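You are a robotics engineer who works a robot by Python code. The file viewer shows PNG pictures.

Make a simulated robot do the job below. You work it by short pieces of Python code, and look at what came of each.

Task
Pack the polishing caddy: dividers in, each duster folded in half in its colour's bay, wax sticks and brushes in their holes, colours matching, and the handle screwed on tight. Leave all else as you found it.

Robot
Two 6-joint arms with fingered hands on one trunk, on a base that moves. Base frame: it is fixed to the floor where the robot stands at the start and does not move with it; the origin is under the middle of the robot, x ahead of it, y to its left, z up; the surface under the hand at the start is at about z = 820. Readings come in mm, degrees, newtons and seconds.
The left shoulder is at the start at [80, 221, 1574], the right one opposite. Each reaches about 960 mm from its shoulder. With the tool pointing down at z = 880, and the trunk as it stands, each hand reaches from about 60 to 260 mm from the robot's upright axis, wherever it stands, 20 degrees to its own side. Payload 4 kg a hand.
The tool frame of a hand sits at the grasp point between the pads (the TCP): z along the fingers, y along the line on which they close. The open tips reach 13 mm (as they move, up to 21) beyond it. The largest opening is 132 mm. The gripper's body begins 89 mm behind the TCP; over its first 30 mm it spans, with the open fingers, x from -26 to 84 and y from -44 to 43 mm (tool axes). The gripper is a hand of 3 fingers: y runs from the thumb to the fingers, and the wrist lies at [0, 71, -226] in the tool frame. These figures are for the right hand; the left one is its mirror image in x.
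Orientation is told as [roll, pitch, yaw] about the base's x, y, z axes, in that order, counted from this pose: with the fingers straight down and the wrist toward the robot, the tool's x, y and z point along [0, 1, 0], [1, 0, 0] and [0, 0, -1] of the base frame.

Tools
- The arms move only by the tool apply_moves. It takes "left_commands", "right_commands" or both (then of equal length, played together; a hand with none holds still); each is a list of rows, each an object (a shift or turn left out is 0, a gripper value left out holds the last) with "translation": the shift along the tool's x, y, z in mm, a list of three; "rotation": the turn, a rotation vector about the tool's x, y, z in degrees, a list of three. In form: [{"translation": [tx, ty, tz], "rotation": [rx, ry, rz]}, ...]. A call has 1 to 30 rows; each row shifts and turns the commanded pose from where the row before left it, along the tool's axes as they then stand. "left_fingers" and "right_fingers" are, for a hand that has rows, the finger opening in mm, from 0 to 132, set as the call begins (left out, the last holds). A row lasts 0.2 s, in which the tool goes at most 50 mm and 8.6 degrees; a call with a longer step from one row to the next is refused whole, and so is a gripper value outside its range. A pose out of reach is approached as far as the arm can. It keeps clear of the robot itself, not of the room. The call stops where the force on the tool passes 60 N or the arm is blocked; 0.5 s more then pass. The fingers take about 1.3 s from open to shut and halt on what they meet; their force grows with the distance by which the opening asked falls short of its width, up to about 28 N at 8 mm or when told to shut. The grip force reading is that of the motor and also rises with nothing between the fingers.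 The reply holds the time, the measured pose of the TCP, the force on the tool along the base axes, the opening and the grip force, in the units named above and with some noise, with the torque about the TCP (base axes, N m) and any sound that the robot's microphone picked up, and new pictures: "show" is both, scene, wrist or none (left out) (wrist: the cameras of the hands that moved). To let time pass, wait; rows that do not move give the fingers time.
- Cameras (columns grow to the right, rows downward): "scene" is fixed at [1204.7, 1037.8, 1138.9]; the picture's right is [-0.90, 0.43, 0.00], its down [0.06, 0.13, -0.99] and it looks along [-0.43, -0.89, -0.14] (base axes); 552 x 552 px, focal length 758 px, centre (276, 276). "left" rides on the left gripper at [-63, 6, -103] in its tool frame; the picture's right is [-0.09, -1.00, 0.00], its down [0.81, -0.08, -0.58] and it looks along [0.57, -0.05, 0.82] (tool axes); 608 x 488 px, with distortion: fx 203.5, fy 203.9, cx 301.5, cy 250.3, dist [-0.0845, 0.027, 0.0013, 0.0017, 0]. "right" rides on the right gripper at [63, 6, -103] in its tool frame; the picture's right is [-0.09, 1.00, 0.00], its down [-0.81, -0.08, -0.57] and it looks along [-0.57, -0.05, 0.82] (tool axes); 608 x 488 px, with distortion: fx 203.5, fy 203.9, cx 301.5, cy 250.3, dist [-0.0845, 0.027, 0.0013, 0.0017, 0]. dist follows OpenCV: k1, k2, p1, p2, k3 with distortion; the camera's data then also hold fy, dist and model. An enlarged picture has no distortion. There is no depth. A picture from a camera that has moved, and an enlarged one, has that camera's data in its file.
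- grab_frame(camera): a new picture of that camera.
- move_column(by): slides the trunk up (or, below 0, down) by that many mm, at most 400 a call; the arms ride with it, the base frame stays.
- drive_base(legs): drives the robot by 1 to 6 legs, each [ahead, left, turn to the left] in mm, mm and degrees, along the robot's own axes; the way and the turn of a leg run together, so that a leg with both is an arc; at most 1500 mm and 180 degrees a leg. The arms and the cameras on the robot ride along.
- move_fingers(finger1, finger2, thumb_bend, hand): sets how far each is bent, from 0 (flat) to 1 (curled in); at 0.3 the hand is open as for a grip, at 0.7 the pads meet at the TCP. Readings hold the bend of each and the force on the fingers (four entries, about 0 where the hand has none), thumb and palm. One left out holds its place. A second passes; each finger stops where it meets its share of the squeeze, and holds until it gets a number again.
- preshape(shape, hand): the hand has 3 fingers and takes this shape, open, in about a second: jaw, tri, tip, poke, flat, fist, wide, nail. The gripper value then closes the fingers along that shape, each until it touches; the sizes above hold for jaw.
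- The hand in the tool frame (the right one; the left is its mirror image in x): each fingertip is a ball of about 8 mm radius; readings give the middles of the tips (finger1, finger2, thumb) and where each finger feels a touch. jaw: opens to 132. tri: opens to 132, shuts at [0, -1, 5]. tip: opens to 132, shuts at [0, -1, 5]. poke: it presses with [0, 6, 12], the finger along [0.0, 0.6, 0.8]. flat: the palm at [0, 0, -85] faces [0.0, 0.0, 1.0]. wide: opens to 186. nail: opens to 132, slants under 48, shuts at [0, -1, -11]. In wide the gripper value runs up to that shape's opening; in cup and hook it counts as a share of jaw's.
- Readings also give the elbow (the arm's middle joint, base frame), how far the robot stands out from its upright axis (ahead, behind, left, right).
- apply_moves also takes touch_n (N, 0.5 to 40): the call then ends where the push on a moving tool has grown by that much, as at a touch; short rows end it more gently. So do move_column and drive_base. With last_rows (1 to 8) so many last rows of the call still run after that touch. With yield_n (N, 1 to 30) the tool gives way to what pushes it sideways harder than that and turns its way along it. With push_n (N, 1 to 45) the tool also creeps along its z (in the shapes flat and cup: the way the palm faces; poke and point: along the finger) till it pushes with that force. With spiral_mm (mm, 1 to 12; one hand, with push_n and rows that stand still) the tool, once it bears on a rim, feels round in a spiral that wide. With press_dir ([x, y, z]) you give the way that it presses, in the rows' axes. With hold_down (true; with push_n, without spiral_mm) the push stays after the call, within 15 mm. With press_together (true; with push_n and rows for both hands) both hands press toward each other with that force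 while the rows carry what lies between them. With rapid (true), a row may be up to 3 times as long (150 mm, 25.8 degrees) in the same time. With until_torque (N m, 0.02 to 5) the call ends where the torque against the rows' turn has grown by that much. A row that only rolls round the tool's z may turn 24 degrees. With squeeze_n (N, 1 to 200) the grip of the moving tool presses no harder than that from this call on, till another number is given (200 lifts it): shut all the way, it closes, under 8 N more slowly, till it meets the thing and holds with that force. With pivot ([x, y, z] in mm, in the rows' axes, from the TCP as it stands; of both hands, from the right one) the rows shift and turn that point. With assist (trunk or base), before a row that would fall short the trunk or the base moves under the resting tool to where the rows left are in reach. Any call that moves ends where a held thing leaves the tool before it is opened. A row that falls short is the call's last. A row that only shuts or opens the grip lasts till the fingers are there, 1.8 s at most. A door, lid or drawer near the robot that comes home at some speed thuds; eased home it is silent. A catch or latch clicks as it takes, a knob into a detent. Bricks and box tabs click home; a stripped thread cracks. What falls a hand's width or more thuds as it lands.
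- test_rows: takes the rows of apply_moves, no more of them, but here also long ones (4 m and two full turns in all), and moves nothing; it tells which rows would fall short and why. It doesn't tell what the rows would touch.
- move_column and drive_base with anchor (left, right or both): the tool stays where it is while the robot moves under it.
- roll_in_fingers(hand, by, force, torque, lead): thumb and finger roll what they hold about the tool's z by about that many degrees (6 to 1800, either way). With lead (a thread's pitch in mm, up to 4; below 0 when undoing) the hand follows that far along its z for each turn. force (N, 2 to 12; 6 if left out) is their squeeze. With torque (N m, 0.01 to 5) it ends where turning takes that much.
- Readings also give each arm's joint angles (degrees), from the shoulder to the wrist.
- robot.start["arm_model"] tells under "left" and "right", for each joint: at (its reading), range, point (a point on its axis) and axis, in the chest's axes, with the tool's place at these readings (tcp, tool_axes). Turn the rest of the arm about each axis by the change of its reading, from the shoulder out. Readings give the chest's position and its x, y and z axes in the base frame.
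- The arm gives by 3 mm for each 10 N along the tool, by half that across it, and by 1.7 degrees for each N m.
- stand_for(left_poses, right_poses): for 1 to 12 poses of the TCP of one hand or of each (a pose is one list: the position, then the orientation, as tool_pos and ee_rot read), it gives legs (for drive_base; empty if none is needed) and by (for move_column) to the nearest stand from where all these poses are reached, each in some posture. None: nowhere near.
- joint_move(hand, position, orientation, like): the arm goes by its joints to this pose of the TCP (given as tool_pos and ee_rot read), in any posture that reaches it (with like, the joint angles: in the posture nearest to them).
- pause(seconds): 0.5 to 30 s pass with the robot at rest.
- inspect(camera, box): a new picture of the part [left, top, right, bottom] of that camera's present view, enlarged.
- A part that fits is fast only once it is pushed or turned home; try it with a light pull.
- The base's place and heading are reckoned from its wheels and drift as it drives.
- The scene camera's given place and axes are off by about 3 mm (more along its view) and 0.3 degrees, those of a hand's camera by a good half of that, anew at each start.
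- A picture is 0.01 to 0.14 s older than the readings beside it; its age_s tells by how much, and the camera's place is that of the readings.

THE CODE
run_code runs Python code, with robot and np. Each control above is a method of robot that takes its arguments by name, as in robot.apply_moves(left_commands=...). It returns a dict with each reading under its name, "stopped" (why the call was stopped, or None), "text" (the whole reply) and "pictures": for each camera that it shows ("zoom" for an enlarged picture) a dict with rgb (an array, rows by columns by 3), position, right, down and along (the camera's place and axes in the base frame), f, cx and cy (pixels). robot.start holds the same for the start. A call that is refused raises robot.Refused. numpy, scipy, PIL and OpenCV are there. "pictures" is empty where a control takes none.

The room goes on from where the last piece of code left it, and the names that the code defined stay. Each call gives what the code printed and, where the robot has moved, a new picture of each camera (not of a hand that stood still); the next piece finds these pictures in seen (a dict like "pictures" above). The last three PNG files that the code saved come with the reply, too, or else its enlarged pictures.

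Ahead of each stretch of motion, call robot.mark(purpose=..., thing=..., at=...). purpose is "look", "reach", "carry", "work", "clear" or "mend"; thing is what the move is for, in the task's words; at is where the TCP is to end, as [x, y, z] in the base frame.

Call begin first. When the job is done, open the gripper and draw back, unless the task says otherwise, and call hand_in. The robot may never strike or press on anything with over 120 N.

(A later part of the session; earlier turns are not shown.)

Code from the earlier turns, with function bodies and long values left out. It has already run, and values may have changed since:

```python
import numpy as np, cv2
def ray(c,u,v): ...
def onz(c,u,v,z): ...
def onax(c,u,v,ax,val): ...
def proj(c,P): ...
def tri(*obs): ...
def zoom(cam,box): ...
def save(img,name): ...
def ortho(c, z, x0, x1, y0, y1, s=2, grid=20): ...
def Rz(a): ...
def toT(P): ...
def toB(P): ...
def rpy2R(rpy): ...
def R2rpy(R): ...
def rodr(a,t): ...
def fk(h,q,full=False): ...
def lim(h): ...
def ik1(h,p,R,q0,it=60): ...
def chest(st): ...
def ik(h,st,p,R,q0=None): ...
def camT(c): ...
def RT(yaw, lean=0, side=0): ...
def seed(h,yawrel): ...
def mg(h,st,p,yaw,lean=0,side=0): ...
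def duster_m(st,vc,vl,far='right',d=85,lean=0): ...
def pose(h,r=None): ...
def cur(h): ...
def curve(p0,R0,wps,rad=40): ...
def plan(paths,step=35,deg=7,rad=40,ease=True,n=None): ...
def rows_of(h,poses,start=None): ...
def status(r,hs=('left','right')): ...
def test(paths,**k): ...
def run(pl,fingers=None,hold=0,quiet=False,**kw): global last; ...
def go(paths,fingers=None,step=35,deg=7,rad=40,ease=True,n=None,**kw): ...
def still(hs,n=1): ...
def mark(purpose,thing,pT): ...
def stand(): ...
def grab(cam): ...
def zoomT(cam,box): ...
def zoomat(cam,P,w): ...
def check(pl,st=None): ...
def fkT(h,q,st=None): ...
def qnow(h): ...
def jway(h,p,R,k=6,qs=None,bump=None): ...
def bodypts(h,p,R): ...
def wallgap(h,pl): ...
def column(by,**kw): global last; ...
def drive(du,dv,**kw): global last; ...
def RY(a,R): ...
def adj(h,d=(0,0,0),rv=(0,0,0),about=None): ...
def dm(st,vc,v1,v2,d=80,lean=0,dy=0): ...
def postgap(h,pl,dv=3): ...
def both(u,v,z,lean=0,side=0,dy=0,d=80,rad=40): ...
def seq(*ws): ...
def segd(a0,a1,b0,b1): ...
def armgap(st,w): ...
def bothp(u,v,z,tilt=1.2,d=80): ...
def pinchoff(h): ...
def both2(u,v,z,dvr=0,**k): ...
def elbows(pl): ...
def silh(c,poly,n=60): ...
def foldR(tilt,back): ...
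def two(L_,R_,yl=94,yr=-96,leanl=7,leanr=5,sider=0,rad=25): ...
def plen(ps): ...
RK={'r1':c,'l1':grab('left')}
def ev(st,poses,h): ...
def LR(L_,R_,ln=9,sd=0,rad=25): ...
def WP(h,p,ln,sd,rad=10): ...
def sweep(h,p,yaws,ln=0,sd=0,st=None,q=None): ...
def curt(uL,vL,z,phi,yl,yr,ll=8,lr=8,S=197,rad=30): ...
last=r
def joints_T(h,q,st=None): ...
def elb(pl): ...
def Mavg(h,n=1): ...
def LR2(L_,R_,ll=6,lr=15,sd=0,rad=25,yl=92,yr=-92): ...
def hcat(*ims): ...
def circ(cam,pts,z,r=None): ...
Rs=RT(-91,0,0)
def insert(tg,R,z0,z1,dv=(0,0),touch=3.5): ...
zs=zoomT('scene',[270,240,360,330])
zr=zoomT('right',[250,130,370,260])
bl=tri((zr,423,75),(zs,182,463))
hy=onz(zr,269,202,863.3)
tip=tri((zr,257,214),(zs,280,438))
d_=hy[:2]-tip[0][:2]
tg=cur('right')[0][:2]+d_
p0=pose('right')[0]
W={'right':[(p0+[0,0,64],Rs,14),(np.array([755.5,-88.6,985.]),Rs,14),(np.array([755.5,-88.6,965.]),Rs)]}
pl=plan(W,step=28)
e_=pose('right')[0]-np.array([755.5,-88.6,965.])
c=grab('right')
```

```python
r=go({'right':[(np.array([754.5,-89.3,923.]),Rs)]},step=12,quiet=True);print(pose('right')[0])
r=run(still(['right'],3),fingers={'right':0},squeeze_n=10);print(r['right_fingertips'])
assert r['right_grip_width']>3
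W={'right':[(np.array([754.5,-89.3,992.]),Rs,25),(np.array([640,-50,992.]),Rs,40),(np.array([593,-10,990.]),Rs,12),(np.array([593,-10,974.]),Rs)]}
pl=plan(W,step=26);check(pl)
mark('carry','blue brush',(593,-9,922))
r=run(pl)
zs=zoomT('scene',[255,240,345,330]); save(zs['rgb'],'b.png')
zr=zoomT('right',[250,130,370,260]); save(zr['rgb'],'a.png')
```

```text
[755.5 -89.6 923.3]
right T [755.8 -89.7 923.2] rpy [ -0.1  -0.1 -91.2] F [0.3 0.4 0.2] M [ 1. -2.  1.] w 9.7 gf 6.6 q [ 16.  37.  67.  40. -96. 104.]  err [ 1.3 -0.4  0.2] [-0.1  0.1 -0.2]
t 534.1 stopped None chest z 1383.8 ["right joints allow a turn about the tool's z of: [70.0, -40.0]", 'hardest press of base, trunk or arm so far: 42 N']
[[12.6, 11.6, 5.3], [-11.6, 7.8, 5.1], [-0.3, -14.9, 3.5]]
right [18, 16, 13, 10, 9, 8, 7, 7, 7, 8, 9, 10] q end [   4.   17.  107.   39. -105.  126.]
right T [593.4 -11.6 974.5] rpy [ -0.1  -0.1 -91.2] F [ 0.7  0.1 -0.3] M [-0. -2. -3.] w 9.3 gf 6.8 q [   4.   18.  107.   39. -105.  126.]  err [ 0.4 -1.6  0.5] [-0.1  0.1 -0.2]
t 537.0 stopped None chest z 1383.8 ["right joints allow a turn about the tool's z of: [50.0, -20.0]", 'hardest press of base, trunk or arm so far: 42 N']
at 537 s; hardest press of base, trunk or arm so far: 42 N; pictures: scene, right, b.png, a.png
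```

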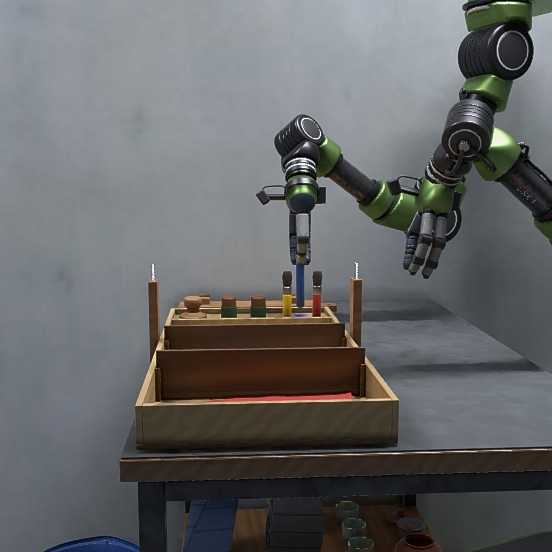

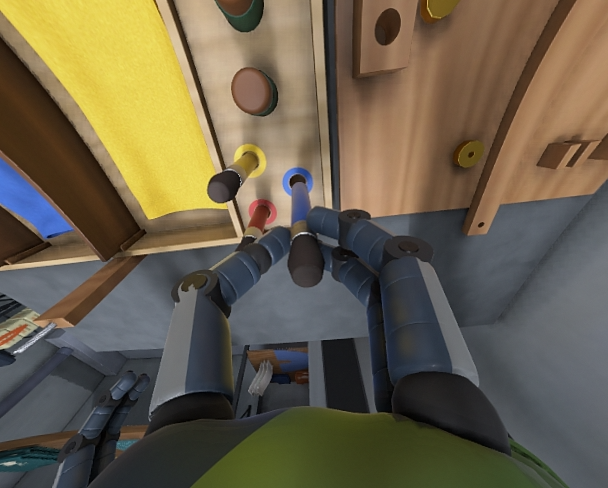

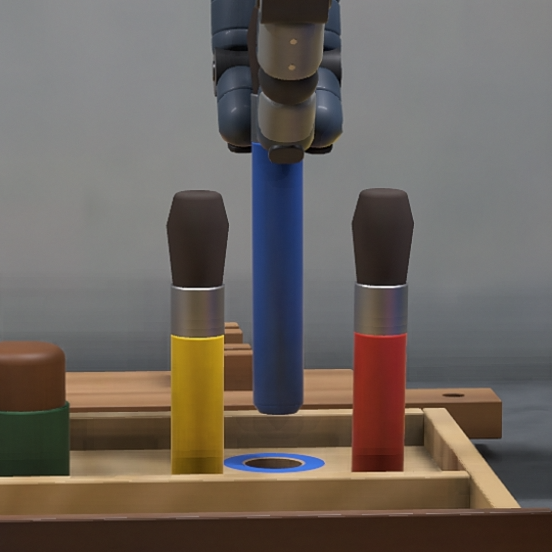

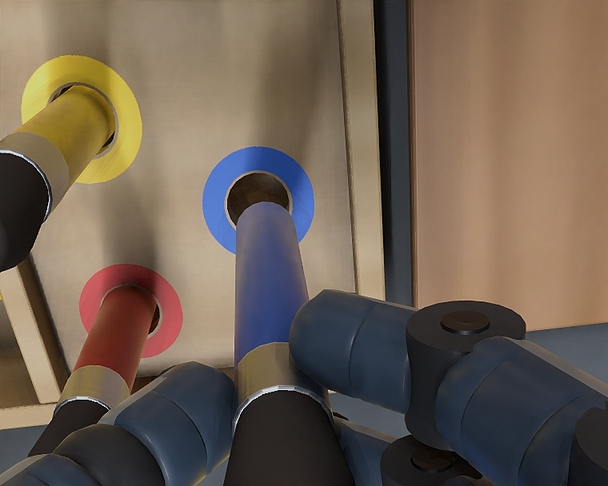

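```python
bl=tri((zr,259,201),(zs,274,463));print('blue',bl)
tip=tri((zr,266,229),(zs,278,404));print('tip',tip,circ(zr,[(237,227),(247,209),(266,202),(285,209),(295,227)],tip[0][2],7.2))
d_=bl[0][:2]-tip[0][:2];print(d_,pose('right')[0])
assert np.linalg.norm(d_)<7
tg=cur('right')[0][:2]+d_
r=insert(tg,Rs,974,922,dv=(0,0.3))
```

```text
blue (array([593.8,  -7. , 863.1]), array([0.9, 0.9]))
tip (array([592. ,  -8.8, 881.5]), array([0.5, 0.5])) [592.6  -8.9]
[1.8 1.9] [593.4 -11.6 974.5]
right T [595.8  -8.8 922.1] rpy [ -0.1  -0.1 -91.2] F [-0.8 -0.6  0.8] M [ 1. -1.  3.] w 9.3 gf 9.4 q [  4.  15. 101.  38. -98. 121.] 
t 540.7 stopped stopped in row 14 (right hand): the force on the tool changed by as much as was asked; the commanded pose now lies on the row's line, as far along as the tool got chest z 1383.7 ["right joints allow a turn about the tool's z of: [50.0, -30.0]", 'hardest press of base, trunk or arm so far: 42 N', "stopped in row 14 (right hand): the force on the tool changed by as much as was asked; the commanded pose now lies on the row's line, as far along as the tool got"]
at 541 s; hardest press of base, trunk or arm so far: 42 N; pictures: scene, right
```

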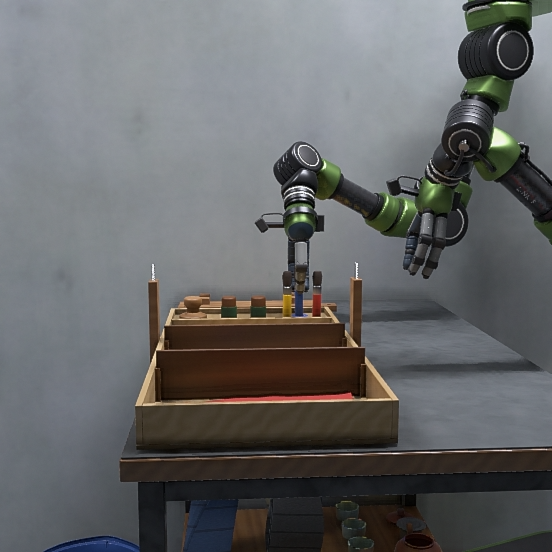

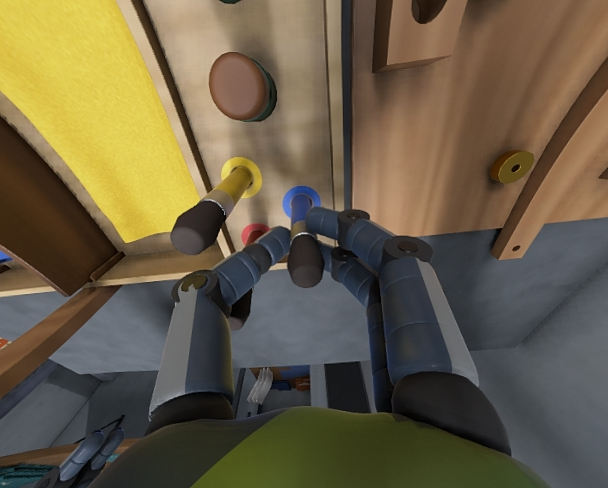

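```python
save(hcat(ortho(RK['r10'],840,480,860,-400,-100,2.2,20),ortho(RK['r6'],840,480,860,-400,-100,2.2,20)),'a.png')
p0=pose('right')[0];Rh=RT(-90,0,0)
W={'right':[(p0+[0,0,62],Rs,14),(np.array([640,-90,985.]),Rh,40),(np.array([745,-248,895.]),Rh)]}
pl=plan(W,step=28);check(pl);elb(pl);print(wallgap('right',pl))
q,e,m=ik('right',stand(),np.array([745,-248,840.]),Rh,qnow('right'));print(e,m,q.round(),joints_T('right',q).round())
```

```text
right [15, 13, 9, 7, 6, 5, 4, 5, 5, 6, 7, 8, 9, 11, 11] q end [  32.   35.   64.   41. -104.   89.]
right elbow v [-178, -175, -173, -179, -186, -194, -202, -210, -217, -225, -233, -241, -250, -257, -261]
[283, 282, 280, 258, 234, 211, 188, 167, 147, 127, 106, 86, 65, 50, 43]
0.00029254802727395025 18.56169506701879 [ 32.  35.  55.  40. -96.  83.] [[ 161. -220. 1488.]
 [ 162. -220. 1384.]
 [ 408. -261. 1102.]
 [ 516. -280. 1064.]
 [ 745. -319. 1066.]
 [ 745. -274. 1012.]]
at 541 s; hardest press of base, trunk or arm so far: 42 N; pictures: a.png
```

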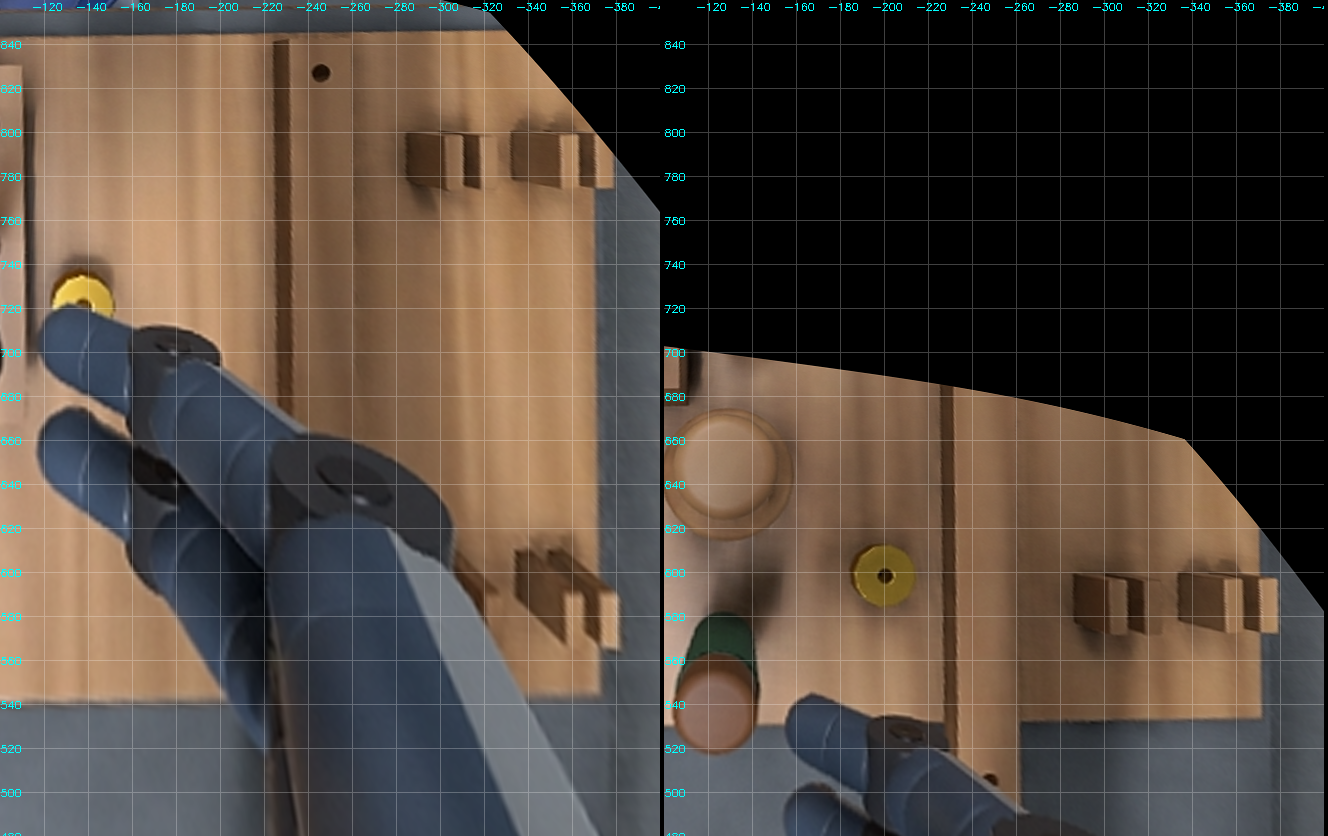

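```python
print(pose('right'),stand())
```

```text
(array([595.8,  -8.8, 922.1]), array([[ 1., -0., -0.],
       [-0., -1., -0.],
       [-0.,  0., -1.]])) (np.float64(4.822515920150853), np.float64(-45.114003814778975), 21.9, 1383.7)
at 541 s; hardest press of base, trunk or arm so far: 42 N; pictures: none, as the robot has not moved
```

```python
s=grab('scene');r_=grab('right');l_=grab('left')
save(s['rgb'],'s.png');save(r_['rgb'],'r.png');save(l_['rgb'],'l.png')
print(last['text'])
```

```text
time_s: 540.7
left_tool_pos: [454.9, 8.5, 984.2]
left_ee_rot: [-14.9, 0.5, 70.2]
left_ft_force: [0.1, -0.1, -0.1]
left_moment: [-0.02, 0.02, 0.01]
left_grip_width: 57.4
left_grip_force: 0.0
left_shape: jaw
left_bend: [0.52, 0.52, 0.53]
left_finger forces: [0.1, 0.0, 0.0, 0.1, 0.0, 0.0]
left_fingertips: [[-12.6, 38.2, 5.9], [12.3, 37.0, 5.3], [-0.7, -38.9, 3.6]]
left_joint angles: [-12.8, 6.3, 0.0, 122.7, 46.1, -111.9, 102.0]
left_elbow: [141.1, 159.5, 1015.0]
right_tool_pos: [550.3, -228.5, 922.1]
right_ee_rot: [-0.1, -0.1, -112.9]
right_ft_force: [-1.0, -0.3, 0.8]
right_moment: [0.01, -0.01, 0.03]
right_grip_width: 9.3
right_grip_force: 9.4
right_shape: jaw
right_bend: [0.69, 0.71, 0.66]
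right_finger forces: [4.8, 3.0, 0.1, 0.0, 7.1, 0.1]
right_fingertips: [[11.6, 10.3, 4.8], [-12.4, 5.3, 4.0], [-0.7, -14.6, 3.1]]
right_touch: [[7.2, 6.0, 4.1], [-5.9, 3.8, 4.3], [1.9, -8.1, 3.0]]
right_joint angles: [3.7, 15.0, 0.0, 101.2, 37.7, -98.4, 121.1]
right_elbow: [199.3, -271.6, 1033.2]
right joints allow a turn about the tool's z of: [50.0, -30.0]
trunk travel left (down, up): [-638.0, 202.0]
robot x, y, heading: [-12.2, -43.7, 0.2]
stands out: [650.0, 290.0, 306.0, 306.0]
chest position: [-14.1, -43.9, 1383.7]
chest axes: [[1.0, 0.004, -0.0025], [-0.004, 1.0, 0.0003], [0.0025, -0.0003, 1.0]]
hardest press of base, trunk or arm so far: 42 N
stopped in row 14 (right hand): the force on the tool changed by as much as was asked; the commanded pose now lies on the row's line, as far along as the tool got
at 541 s; hardest press of base, trunk or arm so far: 42 N; pictures: s.png, r.png, l.png
```

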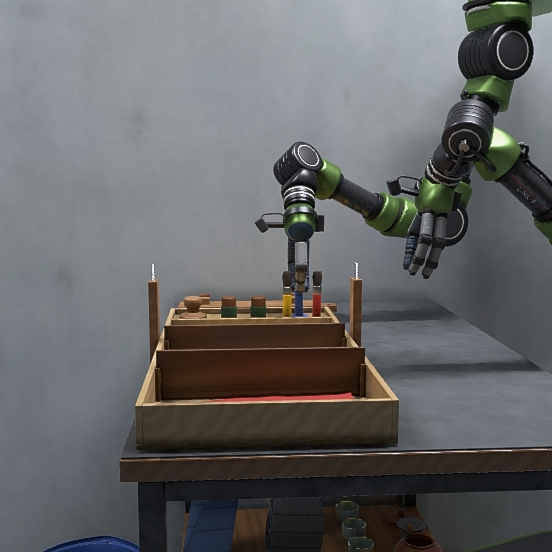

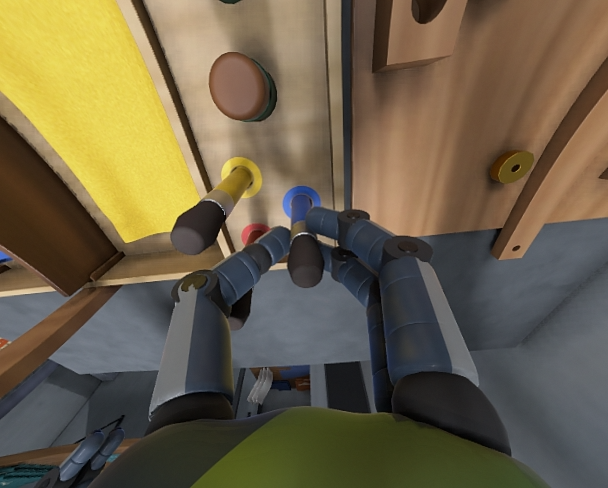

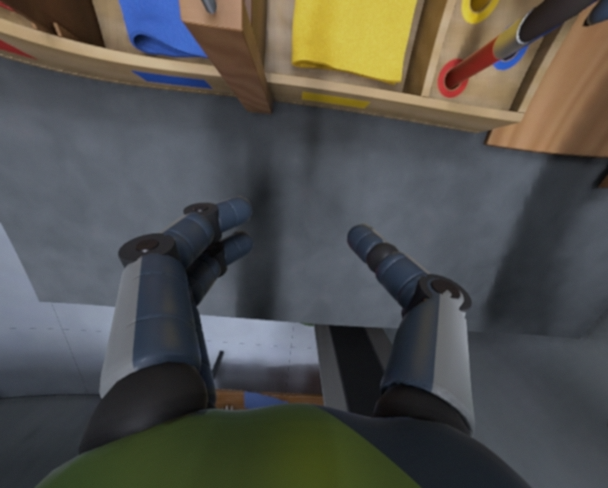

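```python
p0=cur('right')[0]
W={'right':[(p0+[0,0,62],Rs,14),((640,-90,985),Rh,40),((745,-248,895),Rh)]}
pl=plan(W,step=30)
zs=[round(p[2]) for p,R in pl['right']];print([np.round(p).tolist() for p,R in pl['right']])
check(pl);elb(pl)
k=next(i for i,(p,R) in enumerate(pl['right']) if p[2]>975)+1
mark('clear','blue brush',pl['right'][k-1][0])
r=run({'right':[cur('right')]*2+pl['right'][:k]},fingers={'right':24})
if not r['stopped']:
    mark('reach','handle',(745,-248,895))
    r=run({'right':pl['right'][k:]},fingers={'right':46})
```

```text
[[596.0, -9.0, 932.0], [596.0, -9.0, 954.0], [598.0, -13.0, 982.0], [612.0, -39.0, 984.0], [626.0, -65.0, 984.0], [641.0, -90.0, 980.0], [656.0, -113.0, 971.0], [670.0, -135.0, 959.0], [685.0, -158.0, 947.0], [700.0, -180.0, 934.0], [714.0, -202.0, 921.0], [729.0, -224.0, 909.0], [740.0, -240.0, 899.0], [745.0, -248.0, 895.0]]
right [15, 12, 9, 7, 5, 4, 4, 5, 6, 7, 8, 9, 11, 11] q end [  32.   35.   64.   41. -104.   89.]
right elbow v [-178, -175, -173, -181, -189, -197, -206, -214, -222, -231, -240, -249, -257, -261]
right T [597.7 -10.4 982.5] rpy [ -0.1   0.  -90.6] F [ 0.3 -0.1  0.4] M [ 0.  0. -4.] w 23.4 gf 0.1 q [   4.   19.  106.   39. -106.  126.]  err [-0.6  3.   0.5] [0.  0.1 0.4]
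t 543.2 stopped None chest z 1383.8 ["right joints allow a turn about the tool's z of: [50.0, -10.0]", 'hardest press of base, trunk or arm so far: 42 N']
right T [ 745.9 -249.1  894.4] rpy [ -0.1   0.  -90.2] F [-0.4  0.6  0. ] M [-1. -4. -3.] w 43.8 gf 0.1 q [  31.   36.   64.   41. -103.   89.]  err [ 0.9 -1.1 -0.6] [ 0.   0.1 -0.2]
t 545.8 stopped None chest z 1385.0 ["right joints allow a turn about the tool's z of: [80.0, -20.0]", 'hardest press of base, trunk or arm so far: 42 N']
at 546 s; hardest press of base, trunk or arm so far: 42 N; pictures: scene, right
```

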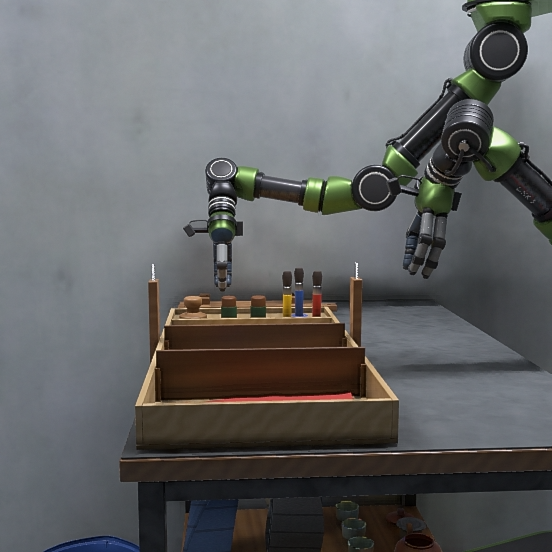

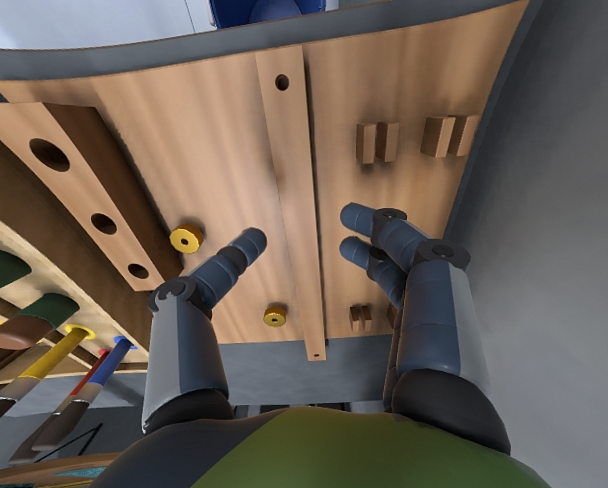

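```python
c=grab('right');RK['h_pre']=c
o=ortho(c,839.5,480,870,-330,-100,2.5,20)
save(o,'o.png')
z1=zoomT('right',[232,35,332,115]);z2=zoomT('right',[266,300,366,380]);RK['h_z1']=z1;RK['h_z2']=z2
save(hcat([z1['rgb'],z2['rgb']]),'z.png')
z3=zoomT('right',[150,210,225,270]);z4=zoomT('right',[240,288,310,344]);RK['n_z3']=z3;RK['n_z4']=z4
save(hcat([z3['rgb'],z4['rgb']]),'n.png')
print(z1['rgb'].shape,z3['rgb'].shape)
```

```text
Traceback (most recent call last):
  File "code235", line 6, in <module>
    save(hcat([z1['rgb'],z2['rgb']]),'z.png')
         ~~~~^^^^^^^^^^^^^^^^^^^^^^^
  File "code208", line 5, in hcat
    return np.concatenate([np.pad(i,((0,H-i.shape[0]),(0,4),(0,0))) for i in ims],1)
                           ~~~~~~^^^^^^^^^^^^^^^^^^^^^^^^^^^^^^^^^^
ValueError: operands could not be broadcast together with remapped shapes [original->remapped]: (3,2)  and requested shape (4,2)
at 546 s; hardest press of base, trunk or arm so far: 42 N; pictures: o.png
```

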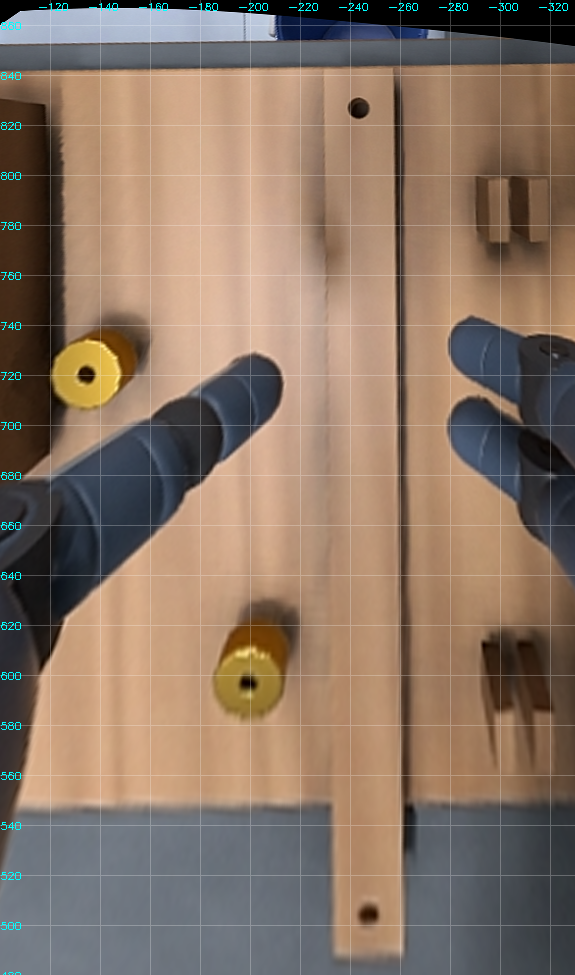

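```python
save(hcat(z1['rgb'],z2['rgb']),'z.png')
z3=zoomT('right',[150,210,225,270]);z4=zoomT('right',[240,288,310,344]);RK['n_z3']=z3;RK['n_z4']=z4
save(hcat(z3['rgb'],z4['rgb']),'n.png')
print(z1['rgb'].shape,z3['rgb'].shape, list(RK))
```

```text
(486, 608, 3) (486, 608, 3) ['r1', 'l1', 'r2', 'l2', 'r3', 'l3', 'r4', 'l4', 'r5', 'r6', 'r7', 'r8', 'r9', 'r10', 'h_pre', 'h_z1', 'h_z2', 'n_z3', 'n_z4']
at 546 s; hardest press of base, trunk or arm so far: 42 N; pictures: z.png, n.png
```

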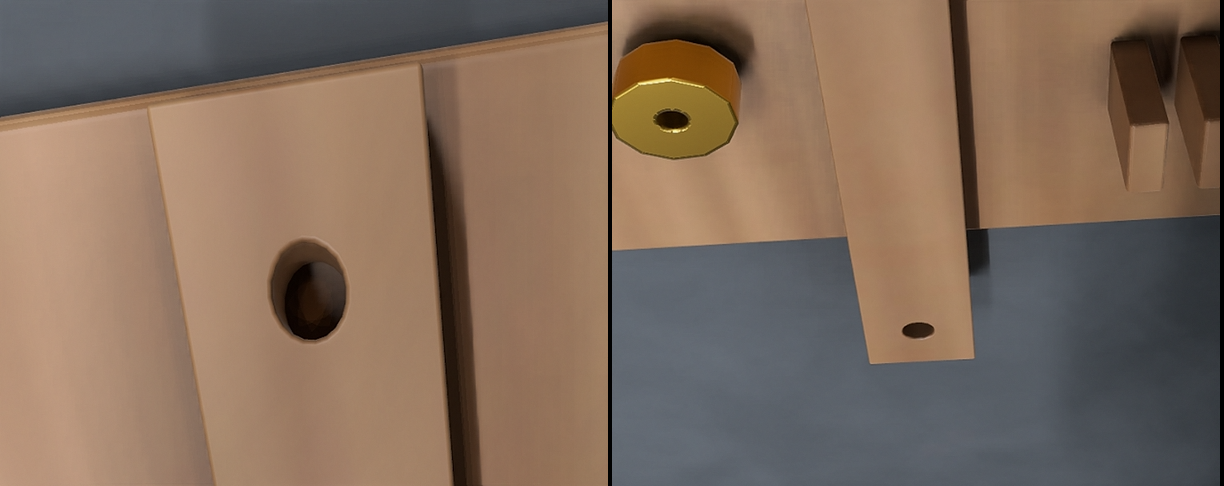

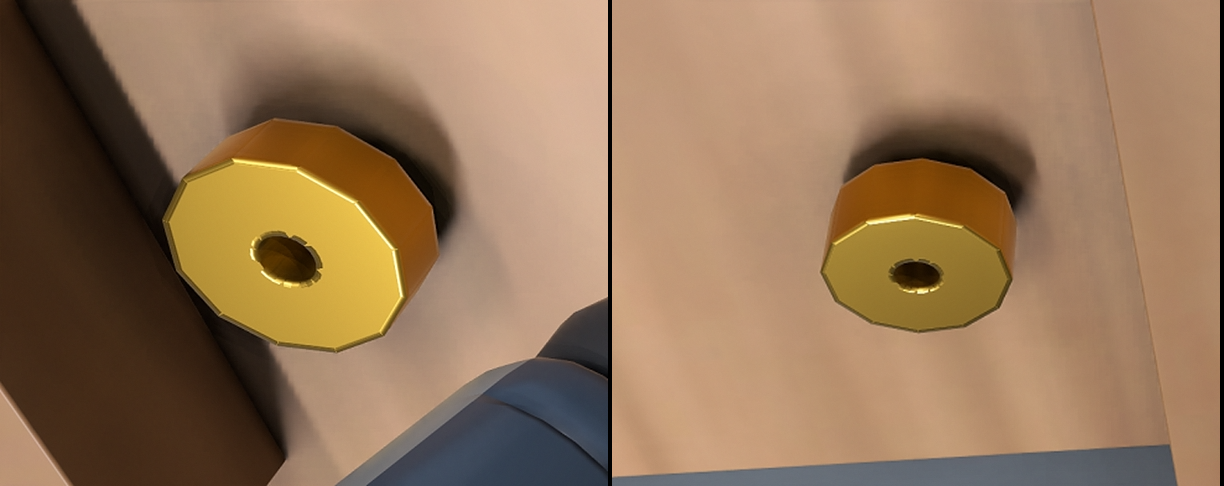

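```python
for z in (838,839.5,841):
    f=onz(z1,309,290,z);n=onz(z2,918-612,330,z)
    print(z,'far',f.round(1),'near',n.round(1),'dist',np.linalg.norm(f-n).round(1),'ang',np.degrees(np.arctan2(*(f-n)[1::-1])).round(2))
    print('  far corners',onz(z1,149,108,z).round(1),onz(z1,422,65,z).round(1),'near corners',onz(z2,869-612,364,z).round(1),onz(z2,974-612,358,z).round(1))
    print('  dia',np.linalg.norm(onz(z1,269,290,z)-onz(z1,349,290,z)).round(1))
# nuts: top vertices and bottom vertices
for zz in (836,838,840,842):
    a=onz(z3,233,159,zz);b=onz(z3,276,119,826)
    a2=onz(z4,917-612,214,zz);b2=onz(z4,922-612,158,826)
    print(zz,'n1',onz(z3,286,259,zz).round(1),(a-b).round(1),'n2',onz(z4,916-612,275,zz).round(1),(a2-b2).round(1),
      'dia',np.linalg.norm(onz(z3,233,159,zz)-onz(z3,338,352,zz)).round(1),np.linalg.norm(onz(z4,821-612,272,zz)-onz(z4,1012-612,280,zz)).round(1))
print('rack base',onz(z3,20,0,826).round(1),onz(z3,286,455,826).round(1))
```

```text
838 far [ 827.  -243.6  838. ] near [ 499.8 -247.9  838. ] dist 327.2 ang 0.75
  far corners [ 842.6 -229.3  838. ] [ 843.  -257.6  838. ] near corners [ 483.2 -233.8  838. ] [ 483.9 -262.1  838. ]
  dia 8.8
839.5 far [ 826.8 -243.7  839.5] near [ 502.7 -247.9  839.5] dist 324.1 ang 0.75
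  far corners [ 842.3 -229.6  839.5] [ 842.7 -257.6  839.5] near corners [ 486.3 -234.   839.5] [ 486.9 -262.   839.5]
  dia 8.8
841 far [ 826.7 -243.8  841. ] near [ 505.7 -248.   841. ] dist 321.0 ang 0.75
  far corners [ 842.  -229.8  841. ] [ 842.4 -257.6  841. ] near corners [ 489.4 -234.2  841. ] [ 490. -262.  841.]
  dia 8.7
836 n1 [ 717.8 -131.7  836. ] [-0.2  0.3 10. ] n2 [ 590.8 -198.4  836. ] [-0.4 -0.3 10. ] dia 28.9 29.0
838 n1 [ 718.9 -133.3  838. ] [ 0.8 -1.2 12. ] n2 [ 593.6 -199.1  838. ] [ 2.2 -1.  12. ] dia 28.6 28.7
840 n1 [ 720.1 -134.8  840. ] [ 1.8 -2.7 14. ] n2 [ 596.3 -199.8  840. ] [ 4.7 -1.6 14. ] dia 28.2 28.3
842 n1 [ 721.2 -136.3  842. ] [ 2.7 -4.3 16. ] n2 [ 599.  -200.5  842. ] [ 7.3 -2.3 16. ] dia 27.9 27.9
rack base [ 750.5 -108.4  826. ] [ 679.2 -109.3  826. ]
at 546 s; hardest press of base, trunk or arm so far: 42 N; pictures: none, as the robot has not moved
```

```python
def crop(c,u,v,w=20,s=12):
    im=c['rgb'][int(v-w):int(v+w),int(u-w):int(u+w)]
    return cv2.resize(im,None,fx=s,fy=s,interpolation=cv2.INTER_CUBIC)
save(hcat(crop(r_,516,167),crop(r_,517,248)),'c.png')
print(tri((r_,516,167),(z4,916-612,275)))
print(tri((r_,517,248),(z2,918-612,330)))
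print(proj(z3,np.array([720,-135,840.])))
```

```text
(array([ 600.5, -200.7,  842.9]), array([0.2, 0.2]))
(array([ 506.4, -248.2,  841.8]), array([0.4, 0.4]))
[287.9 259.5]
at 546 s; hardest press of base, trunk or arm so far: 42 N; pictures: c.png
```

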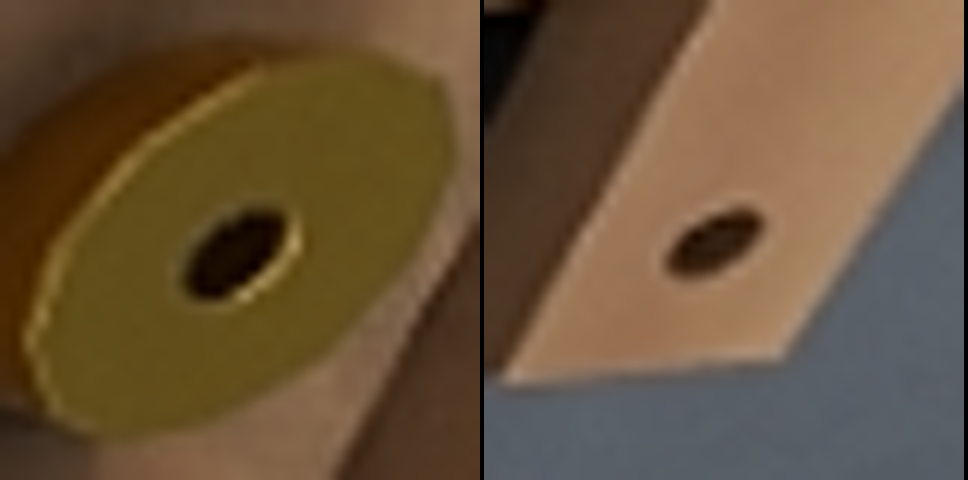

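```python
P1=onz(z1,305,238,841.8)
print([ (z,(onz(z1,314,261,z)-P1).round(1)) for z in (829,831,833)])
print(last['right_fingertips'])
Rh=RT(-89.25,0,0)
for vb in (180,220,260):
  for ch in (1385,1430,1480):
    st=(4.8,vb,21.9,ch)
    print(vb,ch,ev(st,[((745,vb-200,1040),-90,0,0),((767,236,1030),-90,0,0),((767,236,985),-90,0,0)],'right'))
mark('reach','handle',(744.5,-244.6,845))
r=go({'right':[((744.5,-244.6,853),Rh)]},step=18)
r=run({'right':[(np.array([744.5,-244.6,z]),Rh) for z in np.arange(851,837,-1.5)]},touch_n=2)
print(last['right_fingertips'],last['right_finger forces'])
```

```text
[(829, array([ -0.3,   0.1, -12.8])), (831, array([ -0.5,   0. , -10.8])), (833, array([-0.8, -0.1, -8.8]))]
[[12.2, 31.7, 6.2], [-12.0, 30.9, 5.9], [-0.1, -31.9, 5.3]]
180 1385 ([-17, 16, 21], array([  7.,  44.,  63.,  39., -94., 112.]))
180 1430 ([1, 21, 26], array([  7.,  43.,  58.,  38., -89., 108.]))
180 1480 ([6, 26, 32], array([  7.,  43.,  50.,  39., -83., 103.]))
220 1385 ([-17, 13, 17], array([ 11.,  42.,  67.,  39., -98., 111.]))
220 1430 ([1, 17, 22], array([ 11.,  41.,  62.,  39., -93., 107.]))
220 1480 ([6, 23, 29], array([ 11.,  40.,  54.,  39., -86., 102.]))
260 1385 ([-17, 10, 14], array([  14.,   41.,   69.,   40., -101.,  109.]))
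260 1430 ([1, 14, 19], array([ 14.,  40.,  64.,  40., -96., 104.]))
260 1480 ([6, 20, 25], array([ 14.,  39.,  57.,  40., -90.,  99.]))
right T [ 745.8 -244.   853.9] rpy [  0.2   0.1 -89.1] F [-0.4  0.2 -0.4] M [-4. -5. -2.] w 43.8 gf 0.0 q [ 31.  35.  57.  40. -98.  84.]  err [1.3 0.6 0.9] [ 0.1 -0.2  0.1]
t 547.4 stopped None chest z 1385.0 ["right joints allow a turn about the tool's z of: [80.0, -70.0]", 'hardest press of base, trunk or arm so far: 42 N']
right T [ 746.  -243.2  843. ] rpy [  0.2   0.1 -89.1] F [-0.9 -0.   0.9] M [1. 3. 1.] w 44.2 gf 0.1 q [ 31.  36.  55.  40. -97.  83.] 
t 549.8 stopped stopped in row 9 (right hand): the force on the tool changed by as much as was asked; the commanded pose now lies on the row's line, as far along as the tool got chest z 1385.0 ["right joints allow a turn about the tool's z of: [80.0, -50.0]", 'hardest press of base, trunk or arm so far: 42 N', "stopped in row 9 (right hand): the force on the tool changed by as much as was asked; the commanded pose now lies on the row's line, as far along as the tool got"]
[[11.7, 31.2, 4.8], [-12.2, 30.9, 5.7], [-0.1, -31.9, 5.3]] [0.1, 0.5, 0.1, 0.0, 0.2, 0.0]
at 550 s; hardest press of base, trunk or arm so far: 42 N; pictures: scene, right
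```

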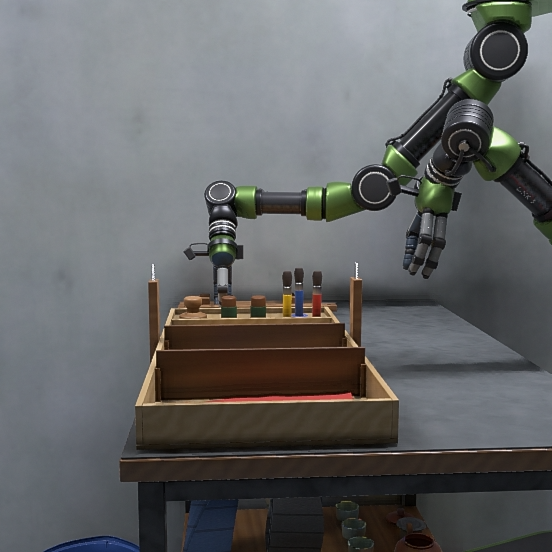

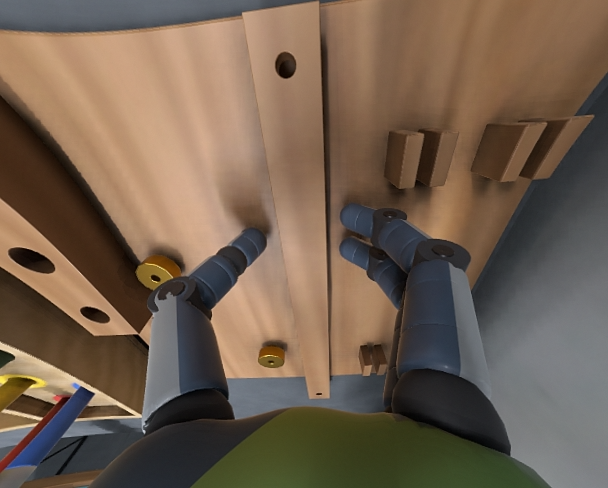

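```python
p,R=pose('right')
mark('reach','handle',(746,-244.4,843.3))
r=run({'right':[(np.array([p[0],-244.4,p[2]+0.3]),Rh)]*5},fingers={'right':0},squeeze_n=22)
print(last['right_fingertips'],last['right_finger forces'],last.get('right_touch'))
```

```text
right T [ 745.3 -244.5  842.7] rpy [  0.3   0.2 -89.2] F [ 0.2  0.5 -0.3] M [-3. -4.  0.] w 24.3 gf 21.2 q [ 31.  36.  55.  40. -97.  83.]  err [-0.7 -0.1 -0.6] [ 0.2 -0.3  0. ]
t 551.3 stopped None chest z 1385.0 ["right joints allow a turn about the tool's z of: [80.0, -50.0]", 'hardest press of base, trunk or arm so far: 42 N']
[[11.8, 20.0, 5.0], [-12.0, 20.2, 4.8], [0.1, -19.2, 3.6]] [11.8, 10.8, 0.0, 0.1, 22.4, 0.0] [[10.8, 14.0, 5.2], [-11.1, 15.5, 4.7], [0.2, -13.2, 3.0]]
at 551 s; hardest press of base, trunk or arm so far: 42 N; pictures: scene, right
```

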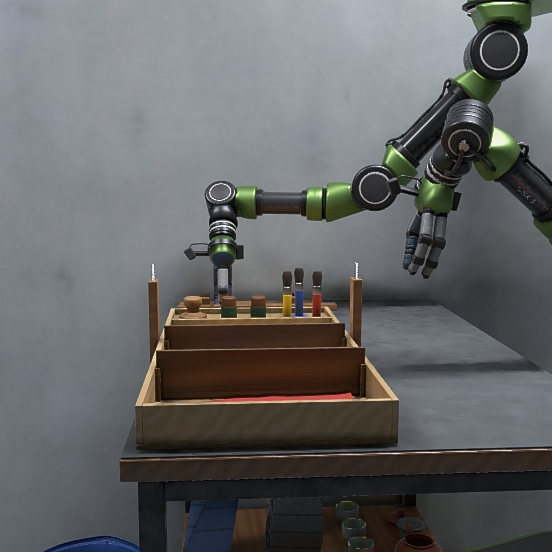

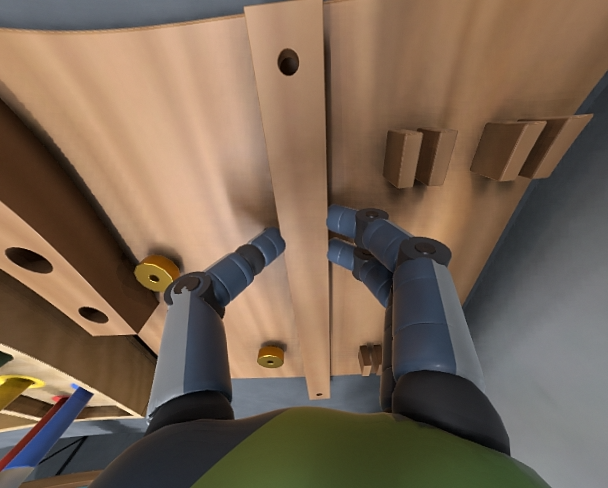

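```python
g0=grab('right');RK['h_g0']=g0
za=zoomT('right',[238,20,338,100]);zb=zoomT('right',[268,345,368,425]);RK['h_ga']=za;RK['h_gb']=zb;RK['h_gpose']=pose('right')
save(hcat(za['rgb'],zb['rgb']),'z.png')
def best(st,p,yaws,h='right'):
    out=[]
    for y in yaws:
        q,e,m=ik(h,st,np.array(p,float),RT(y,0,0),qnow(h));out.append(round(m) if e<1 else -round(e))
    return out
ys=(-160,-145,-130,-115,-100,-85,-60)
for vb in (120,170,220):
  for ch in (1385,1430,1480):
    st=(4.8,vb,21.9,ch)
    print(vb,ch,'bar',best(st,(767,236,985),(-90,)),best(st,(767,236,1025),(-90,)),'n1',best(st,(722,-136,843),ys),'far',best(st,(849,236,1000),ys))
    print('         n2',best(st,(600,-200,843),ys),'near',best(st,(529,236,1000),ys))
```

```text
120 1385 bar [26] [22] n1 [27, 42, 35, 26, 18, 11, 2] far [-45, 7, 26, 26, -45, -26, -55]
         n2 [36, 31, 22, 13, 5, -17, -82] near [-92, -42, 2, 15, 15, 9, -15]
120 1430 bar [32] [27] n1 [30, 47, 41, 33, 25, 18, 11] far [-47, 9, 26, -5, -21, -37, -62]
         n2 [40, 37, 28, 19, 11, 3, -43] near [-99, -44, 3, 17, 22, 15, 2]
120 1480 bar [39] [33] n1 [35, 53, 48, 40, 34, 23, -19] far [-50, -4, -12, -23, -37, -48, -80]
         n2 [44, 44, 35, 26, 17, 10, 1] near [-106, -45, 5, 20, 29, 21, 8]
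170 1385 bar [22] [17] n1 [33, 40, 33, 25, 17, 10, 2] far [-28, 11, 28, 38, 25, -13, -35]
         n2 [37, 29, 20, 11, 3, -25, -86] near [-75, -25, 6, 17, 12, 5, -39]
170 1430 bar [27] [22] n1 [36, 47, 39, 31, 24, 18, -2] far [-27, 12, 31, 29, -5, -24, -51]
         n2 [43, 34, 26, 17, 9, 1, -44] near [-80, -24, 8, 22, 18, 11, -13]
170 1480 bar [33] [28] n1 [41, 53, 47, 38, 26, -22, -30] far [-27, 15, 24, -7, -19, -38, -67]
         n2 [50, 41, 32, 24, 16, 9, 1] near [-86, -24, 10, 25, 25, 17, 3]
220 1385 bar [17] [13] n1 [38, 39, 31, 24, 17, 11, 7] far [-11, 14, 31, 38, 33, 10, -30]
         n2 [35, 27, 18, 10, 2, -28, -82] near [-56, -6, 11, 14, 8, 1, -64]
220 1430 bar [22] [18] n1 [42, 46, 38, 30, 24, 21, -18] far [-9, 16, 34, 38, 24, -12, -43]
         n2 [41, 33, 24, 15, 8, 1, -36] near [-59, -2, 14, 21, 14, 7, -38]
220 1480 bar [29] [24] n1 [48, 46, 38, 25, -11, -25, -44] far [-6, 19, 35, 23, -13, -30, -57]
         n2 [48, 39, 31, 23, 16, 10, 4] near [-62, 0, 16, 29, 21, 13, -7]
at 551 s; hardest press of base, trunk or arm so far: 42 N; pictures: z.png
```

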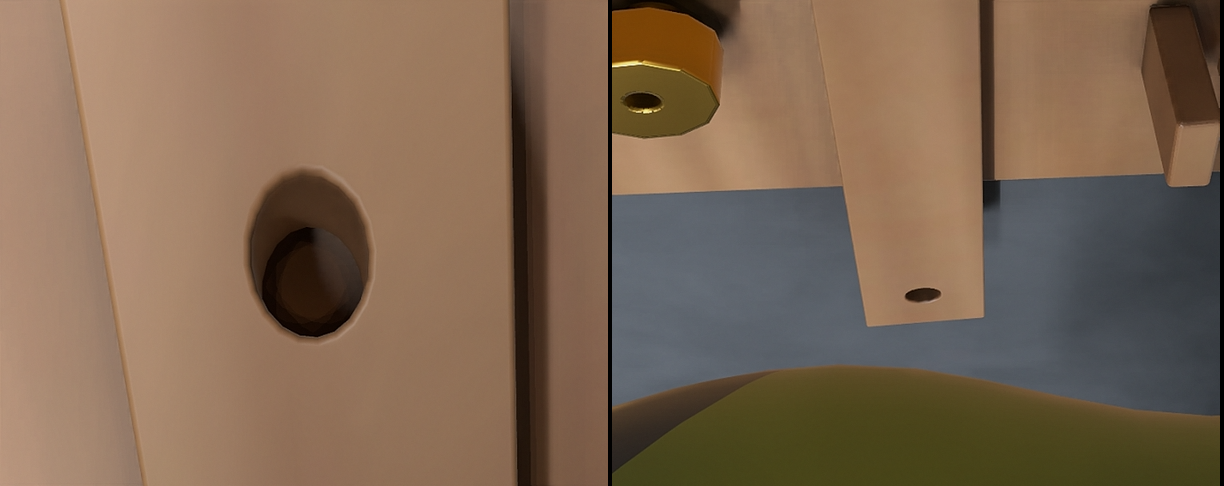

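```python
pg,Rg=RK['h_gpose']
for z in (840.5,841.2,842):
    f=onz(za,310,255,z);n=onz(zb,923-612,295,z);print(z,f.round(1),n.round(1),np.linalg.norm(f-n).round(1),'tool',(Rg.T@(f-pg)).round(1),(Rg.T@(n-pg)).round(1))
mark('carry','handle',(748,-215,945))
W={'right':[((746,-244.4,885),Rh,25),((748,-215,945),Rh)]}
pl=plan(W,step=18);check(pl)
r=run(pl)
print(last['right_fingertips'],last['right_finger forces'],last.get('right_touch'))
```

```text
840.5 [ 827.2 -246.   840.5] [ 499.4 -249.6  840.5] 327.8 tool [81.8  2.6  2.6] [-246.     1.6    0.9]
841.2 [ 827.1 -246.   841.2] [ 501.5 -249.6  841.2] 325.6 tool [81.7  2.7  1.9] [-243.9    1.7    0.2]
842 [ 827.  -246.1  842. ] [ 503.8 -249.6  842. ] 323.1 tool [81.6  2.7  1.1] [-241.6    1.7   -0.6]
right [17, 16, 13, 12, 10, 9, 8, 7] q end [  28.   36.   71.   42. -108.   96.]
right T [ 748.  -215.5  942.6] rpy [ -0.1  -0.5 -89.1] F [ 0.1  0.9 -0.4] M [-1. -4. -1.] w 24.0 gf 22.2 q [  28.   36.   71.   42. -108.   96.]  err [-0.  -0.5 -2.4] [-0.5  0.1  0.1]
t 553.3 stopped None chest z 1385.0 ["right joints allow a turn about the tool's z of: [80.0, -10.0]", 'hardest press of base, trunk or arm so far: 42 N']
[[11.8, 20.0, 5.0], [-12.0, 20.2, 4.8], [0.1, -19.2, 3.6]] [11.5, 10.5, 0.1, 0.0, 21.9, 0.0] [[11.7, 15.2, 4.9], [-12.5, 14.7, 5.9], [0.5, -12.9, 3.1]]
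at 553 s; hardest press of base, trunk or arm so far: 42 N; pictures: scene, right
```

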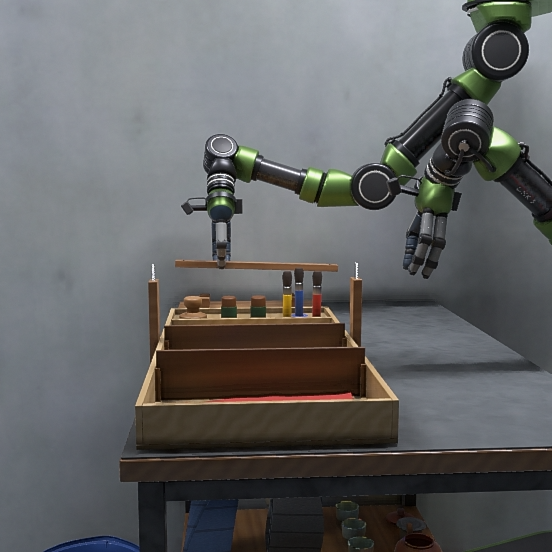

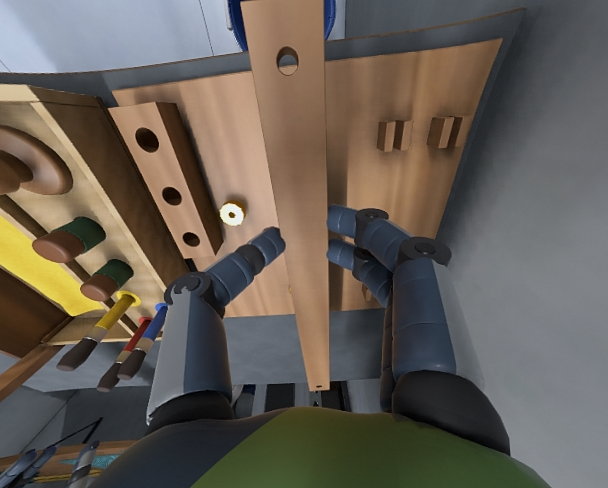

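```python
zs_=zoomT('scene',[165,205,350,325]);save(zs_['rgb'],'s.png');print(zs_['rgb'].shape)
zc=zoomT('right',[238,20,338,100]);zd=zoomT('right',[268,345,368,425]);save(hcat(zc['rgb'],zd['rgb']),'z.png')
RK['h_lift']=(zs_,zc,zd,pose('right'),grab('right'))
```

```text
(552, 552, 3)
at 553 s; hardest press of base, trunk or arm so far: 42 N; pictures: s.png, z.png
```

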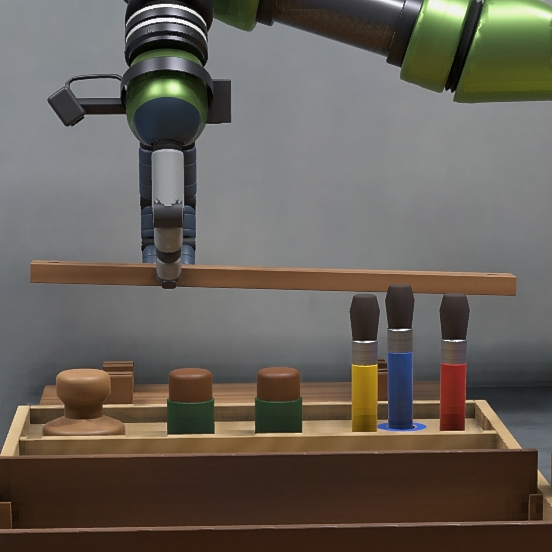

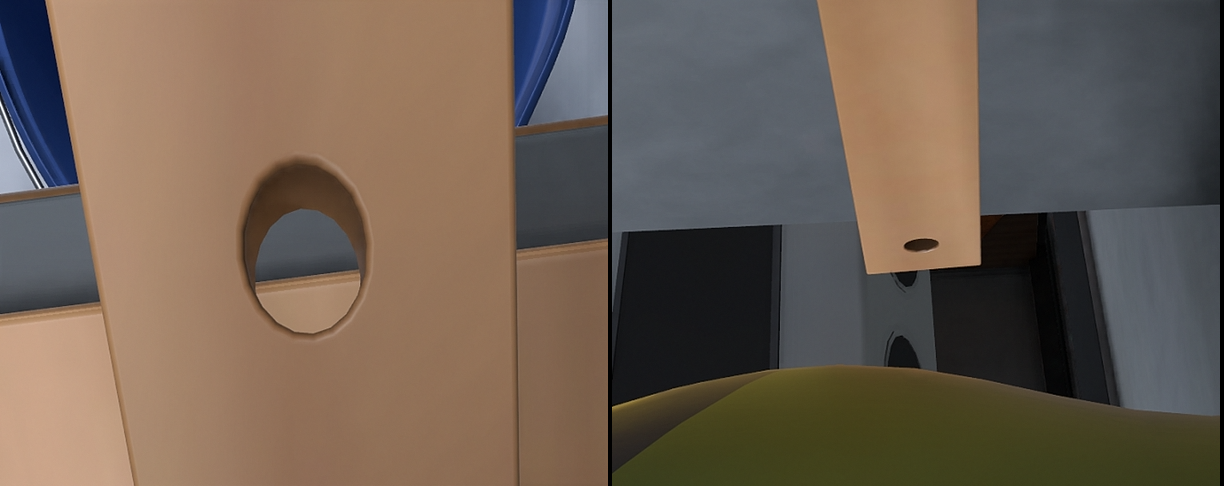

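```python
print(tri((zs_,48,262),(zc,305,247)),tri((zs_,497,275),(zd,921-612,245)))
mark('carry','handle',(748,-215,1003))
r=column(60)
mark('carry','handle',(748,20,1003))
r=drive(0,235)
print(last['right_finger forces'])
```

```text
(array([ 828.3, -216.9,  946.4]), array([0.3, 0.3])) (array([ 502. , -221.8,  933. ]), array([0.5, 0.5]))
left T [ 419.2  176.1 1043.6] rpy [-14.9   0.5  91.9] F [ 0.1 -0.2 -0.4] M [-0.  1.  3.] w 57.4 gf 0.1 q [ -13.    6.  123.   46. -112.  102.]  err [-0.8  1.1 -1.4] [ 0.   0.1 -0. ]
right T [ 747.5 -216.  1004.5] rpy [ -0.1  -0.3 -89.2] F [ 1.   1.  -0.5] M [ 4. -6. -1.] w 24.0 gf 22.2 q [  28.   36.   71.   42. -108.   96.]  err [-0.5 -1.  -0.5] [-0.3  0.1  0. ]
t 554.7 stopped None chest z 1445.2 ['hardest press of base, trunk or arm so far: 42 N']
left T [ 419.2  405.3 1045.3] rpy [-14.9   0.4  91.9] F [-0.4 -0.1 -0.2] M [ 2.  2. -1.] w 57.4 gf 0.0 q [ -13.    6.  123.   46. -112.  102.] 
right T [ 747.7   13.3 1003.8] rpy [ -0.1  -0.2 -89.2] F [-0.2  0.  -0.6] M [-2. -6. -3.] w 23.5 gf 22.5 q [  28.   36.   71.   42. -108.   96.] 
t 557.2 stopped None chest z 1444.7 ['hardest press of base, trunk or arm so far: 42 N']
[  -2.3  181.8   21.8 1444.7]
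[11.9, 9.9, 0.0, 0.1, 21.7, 0.0]
at 557 s; hardest press of base, trunk or arm so far: 42 N; pictures: scene, right, left
```

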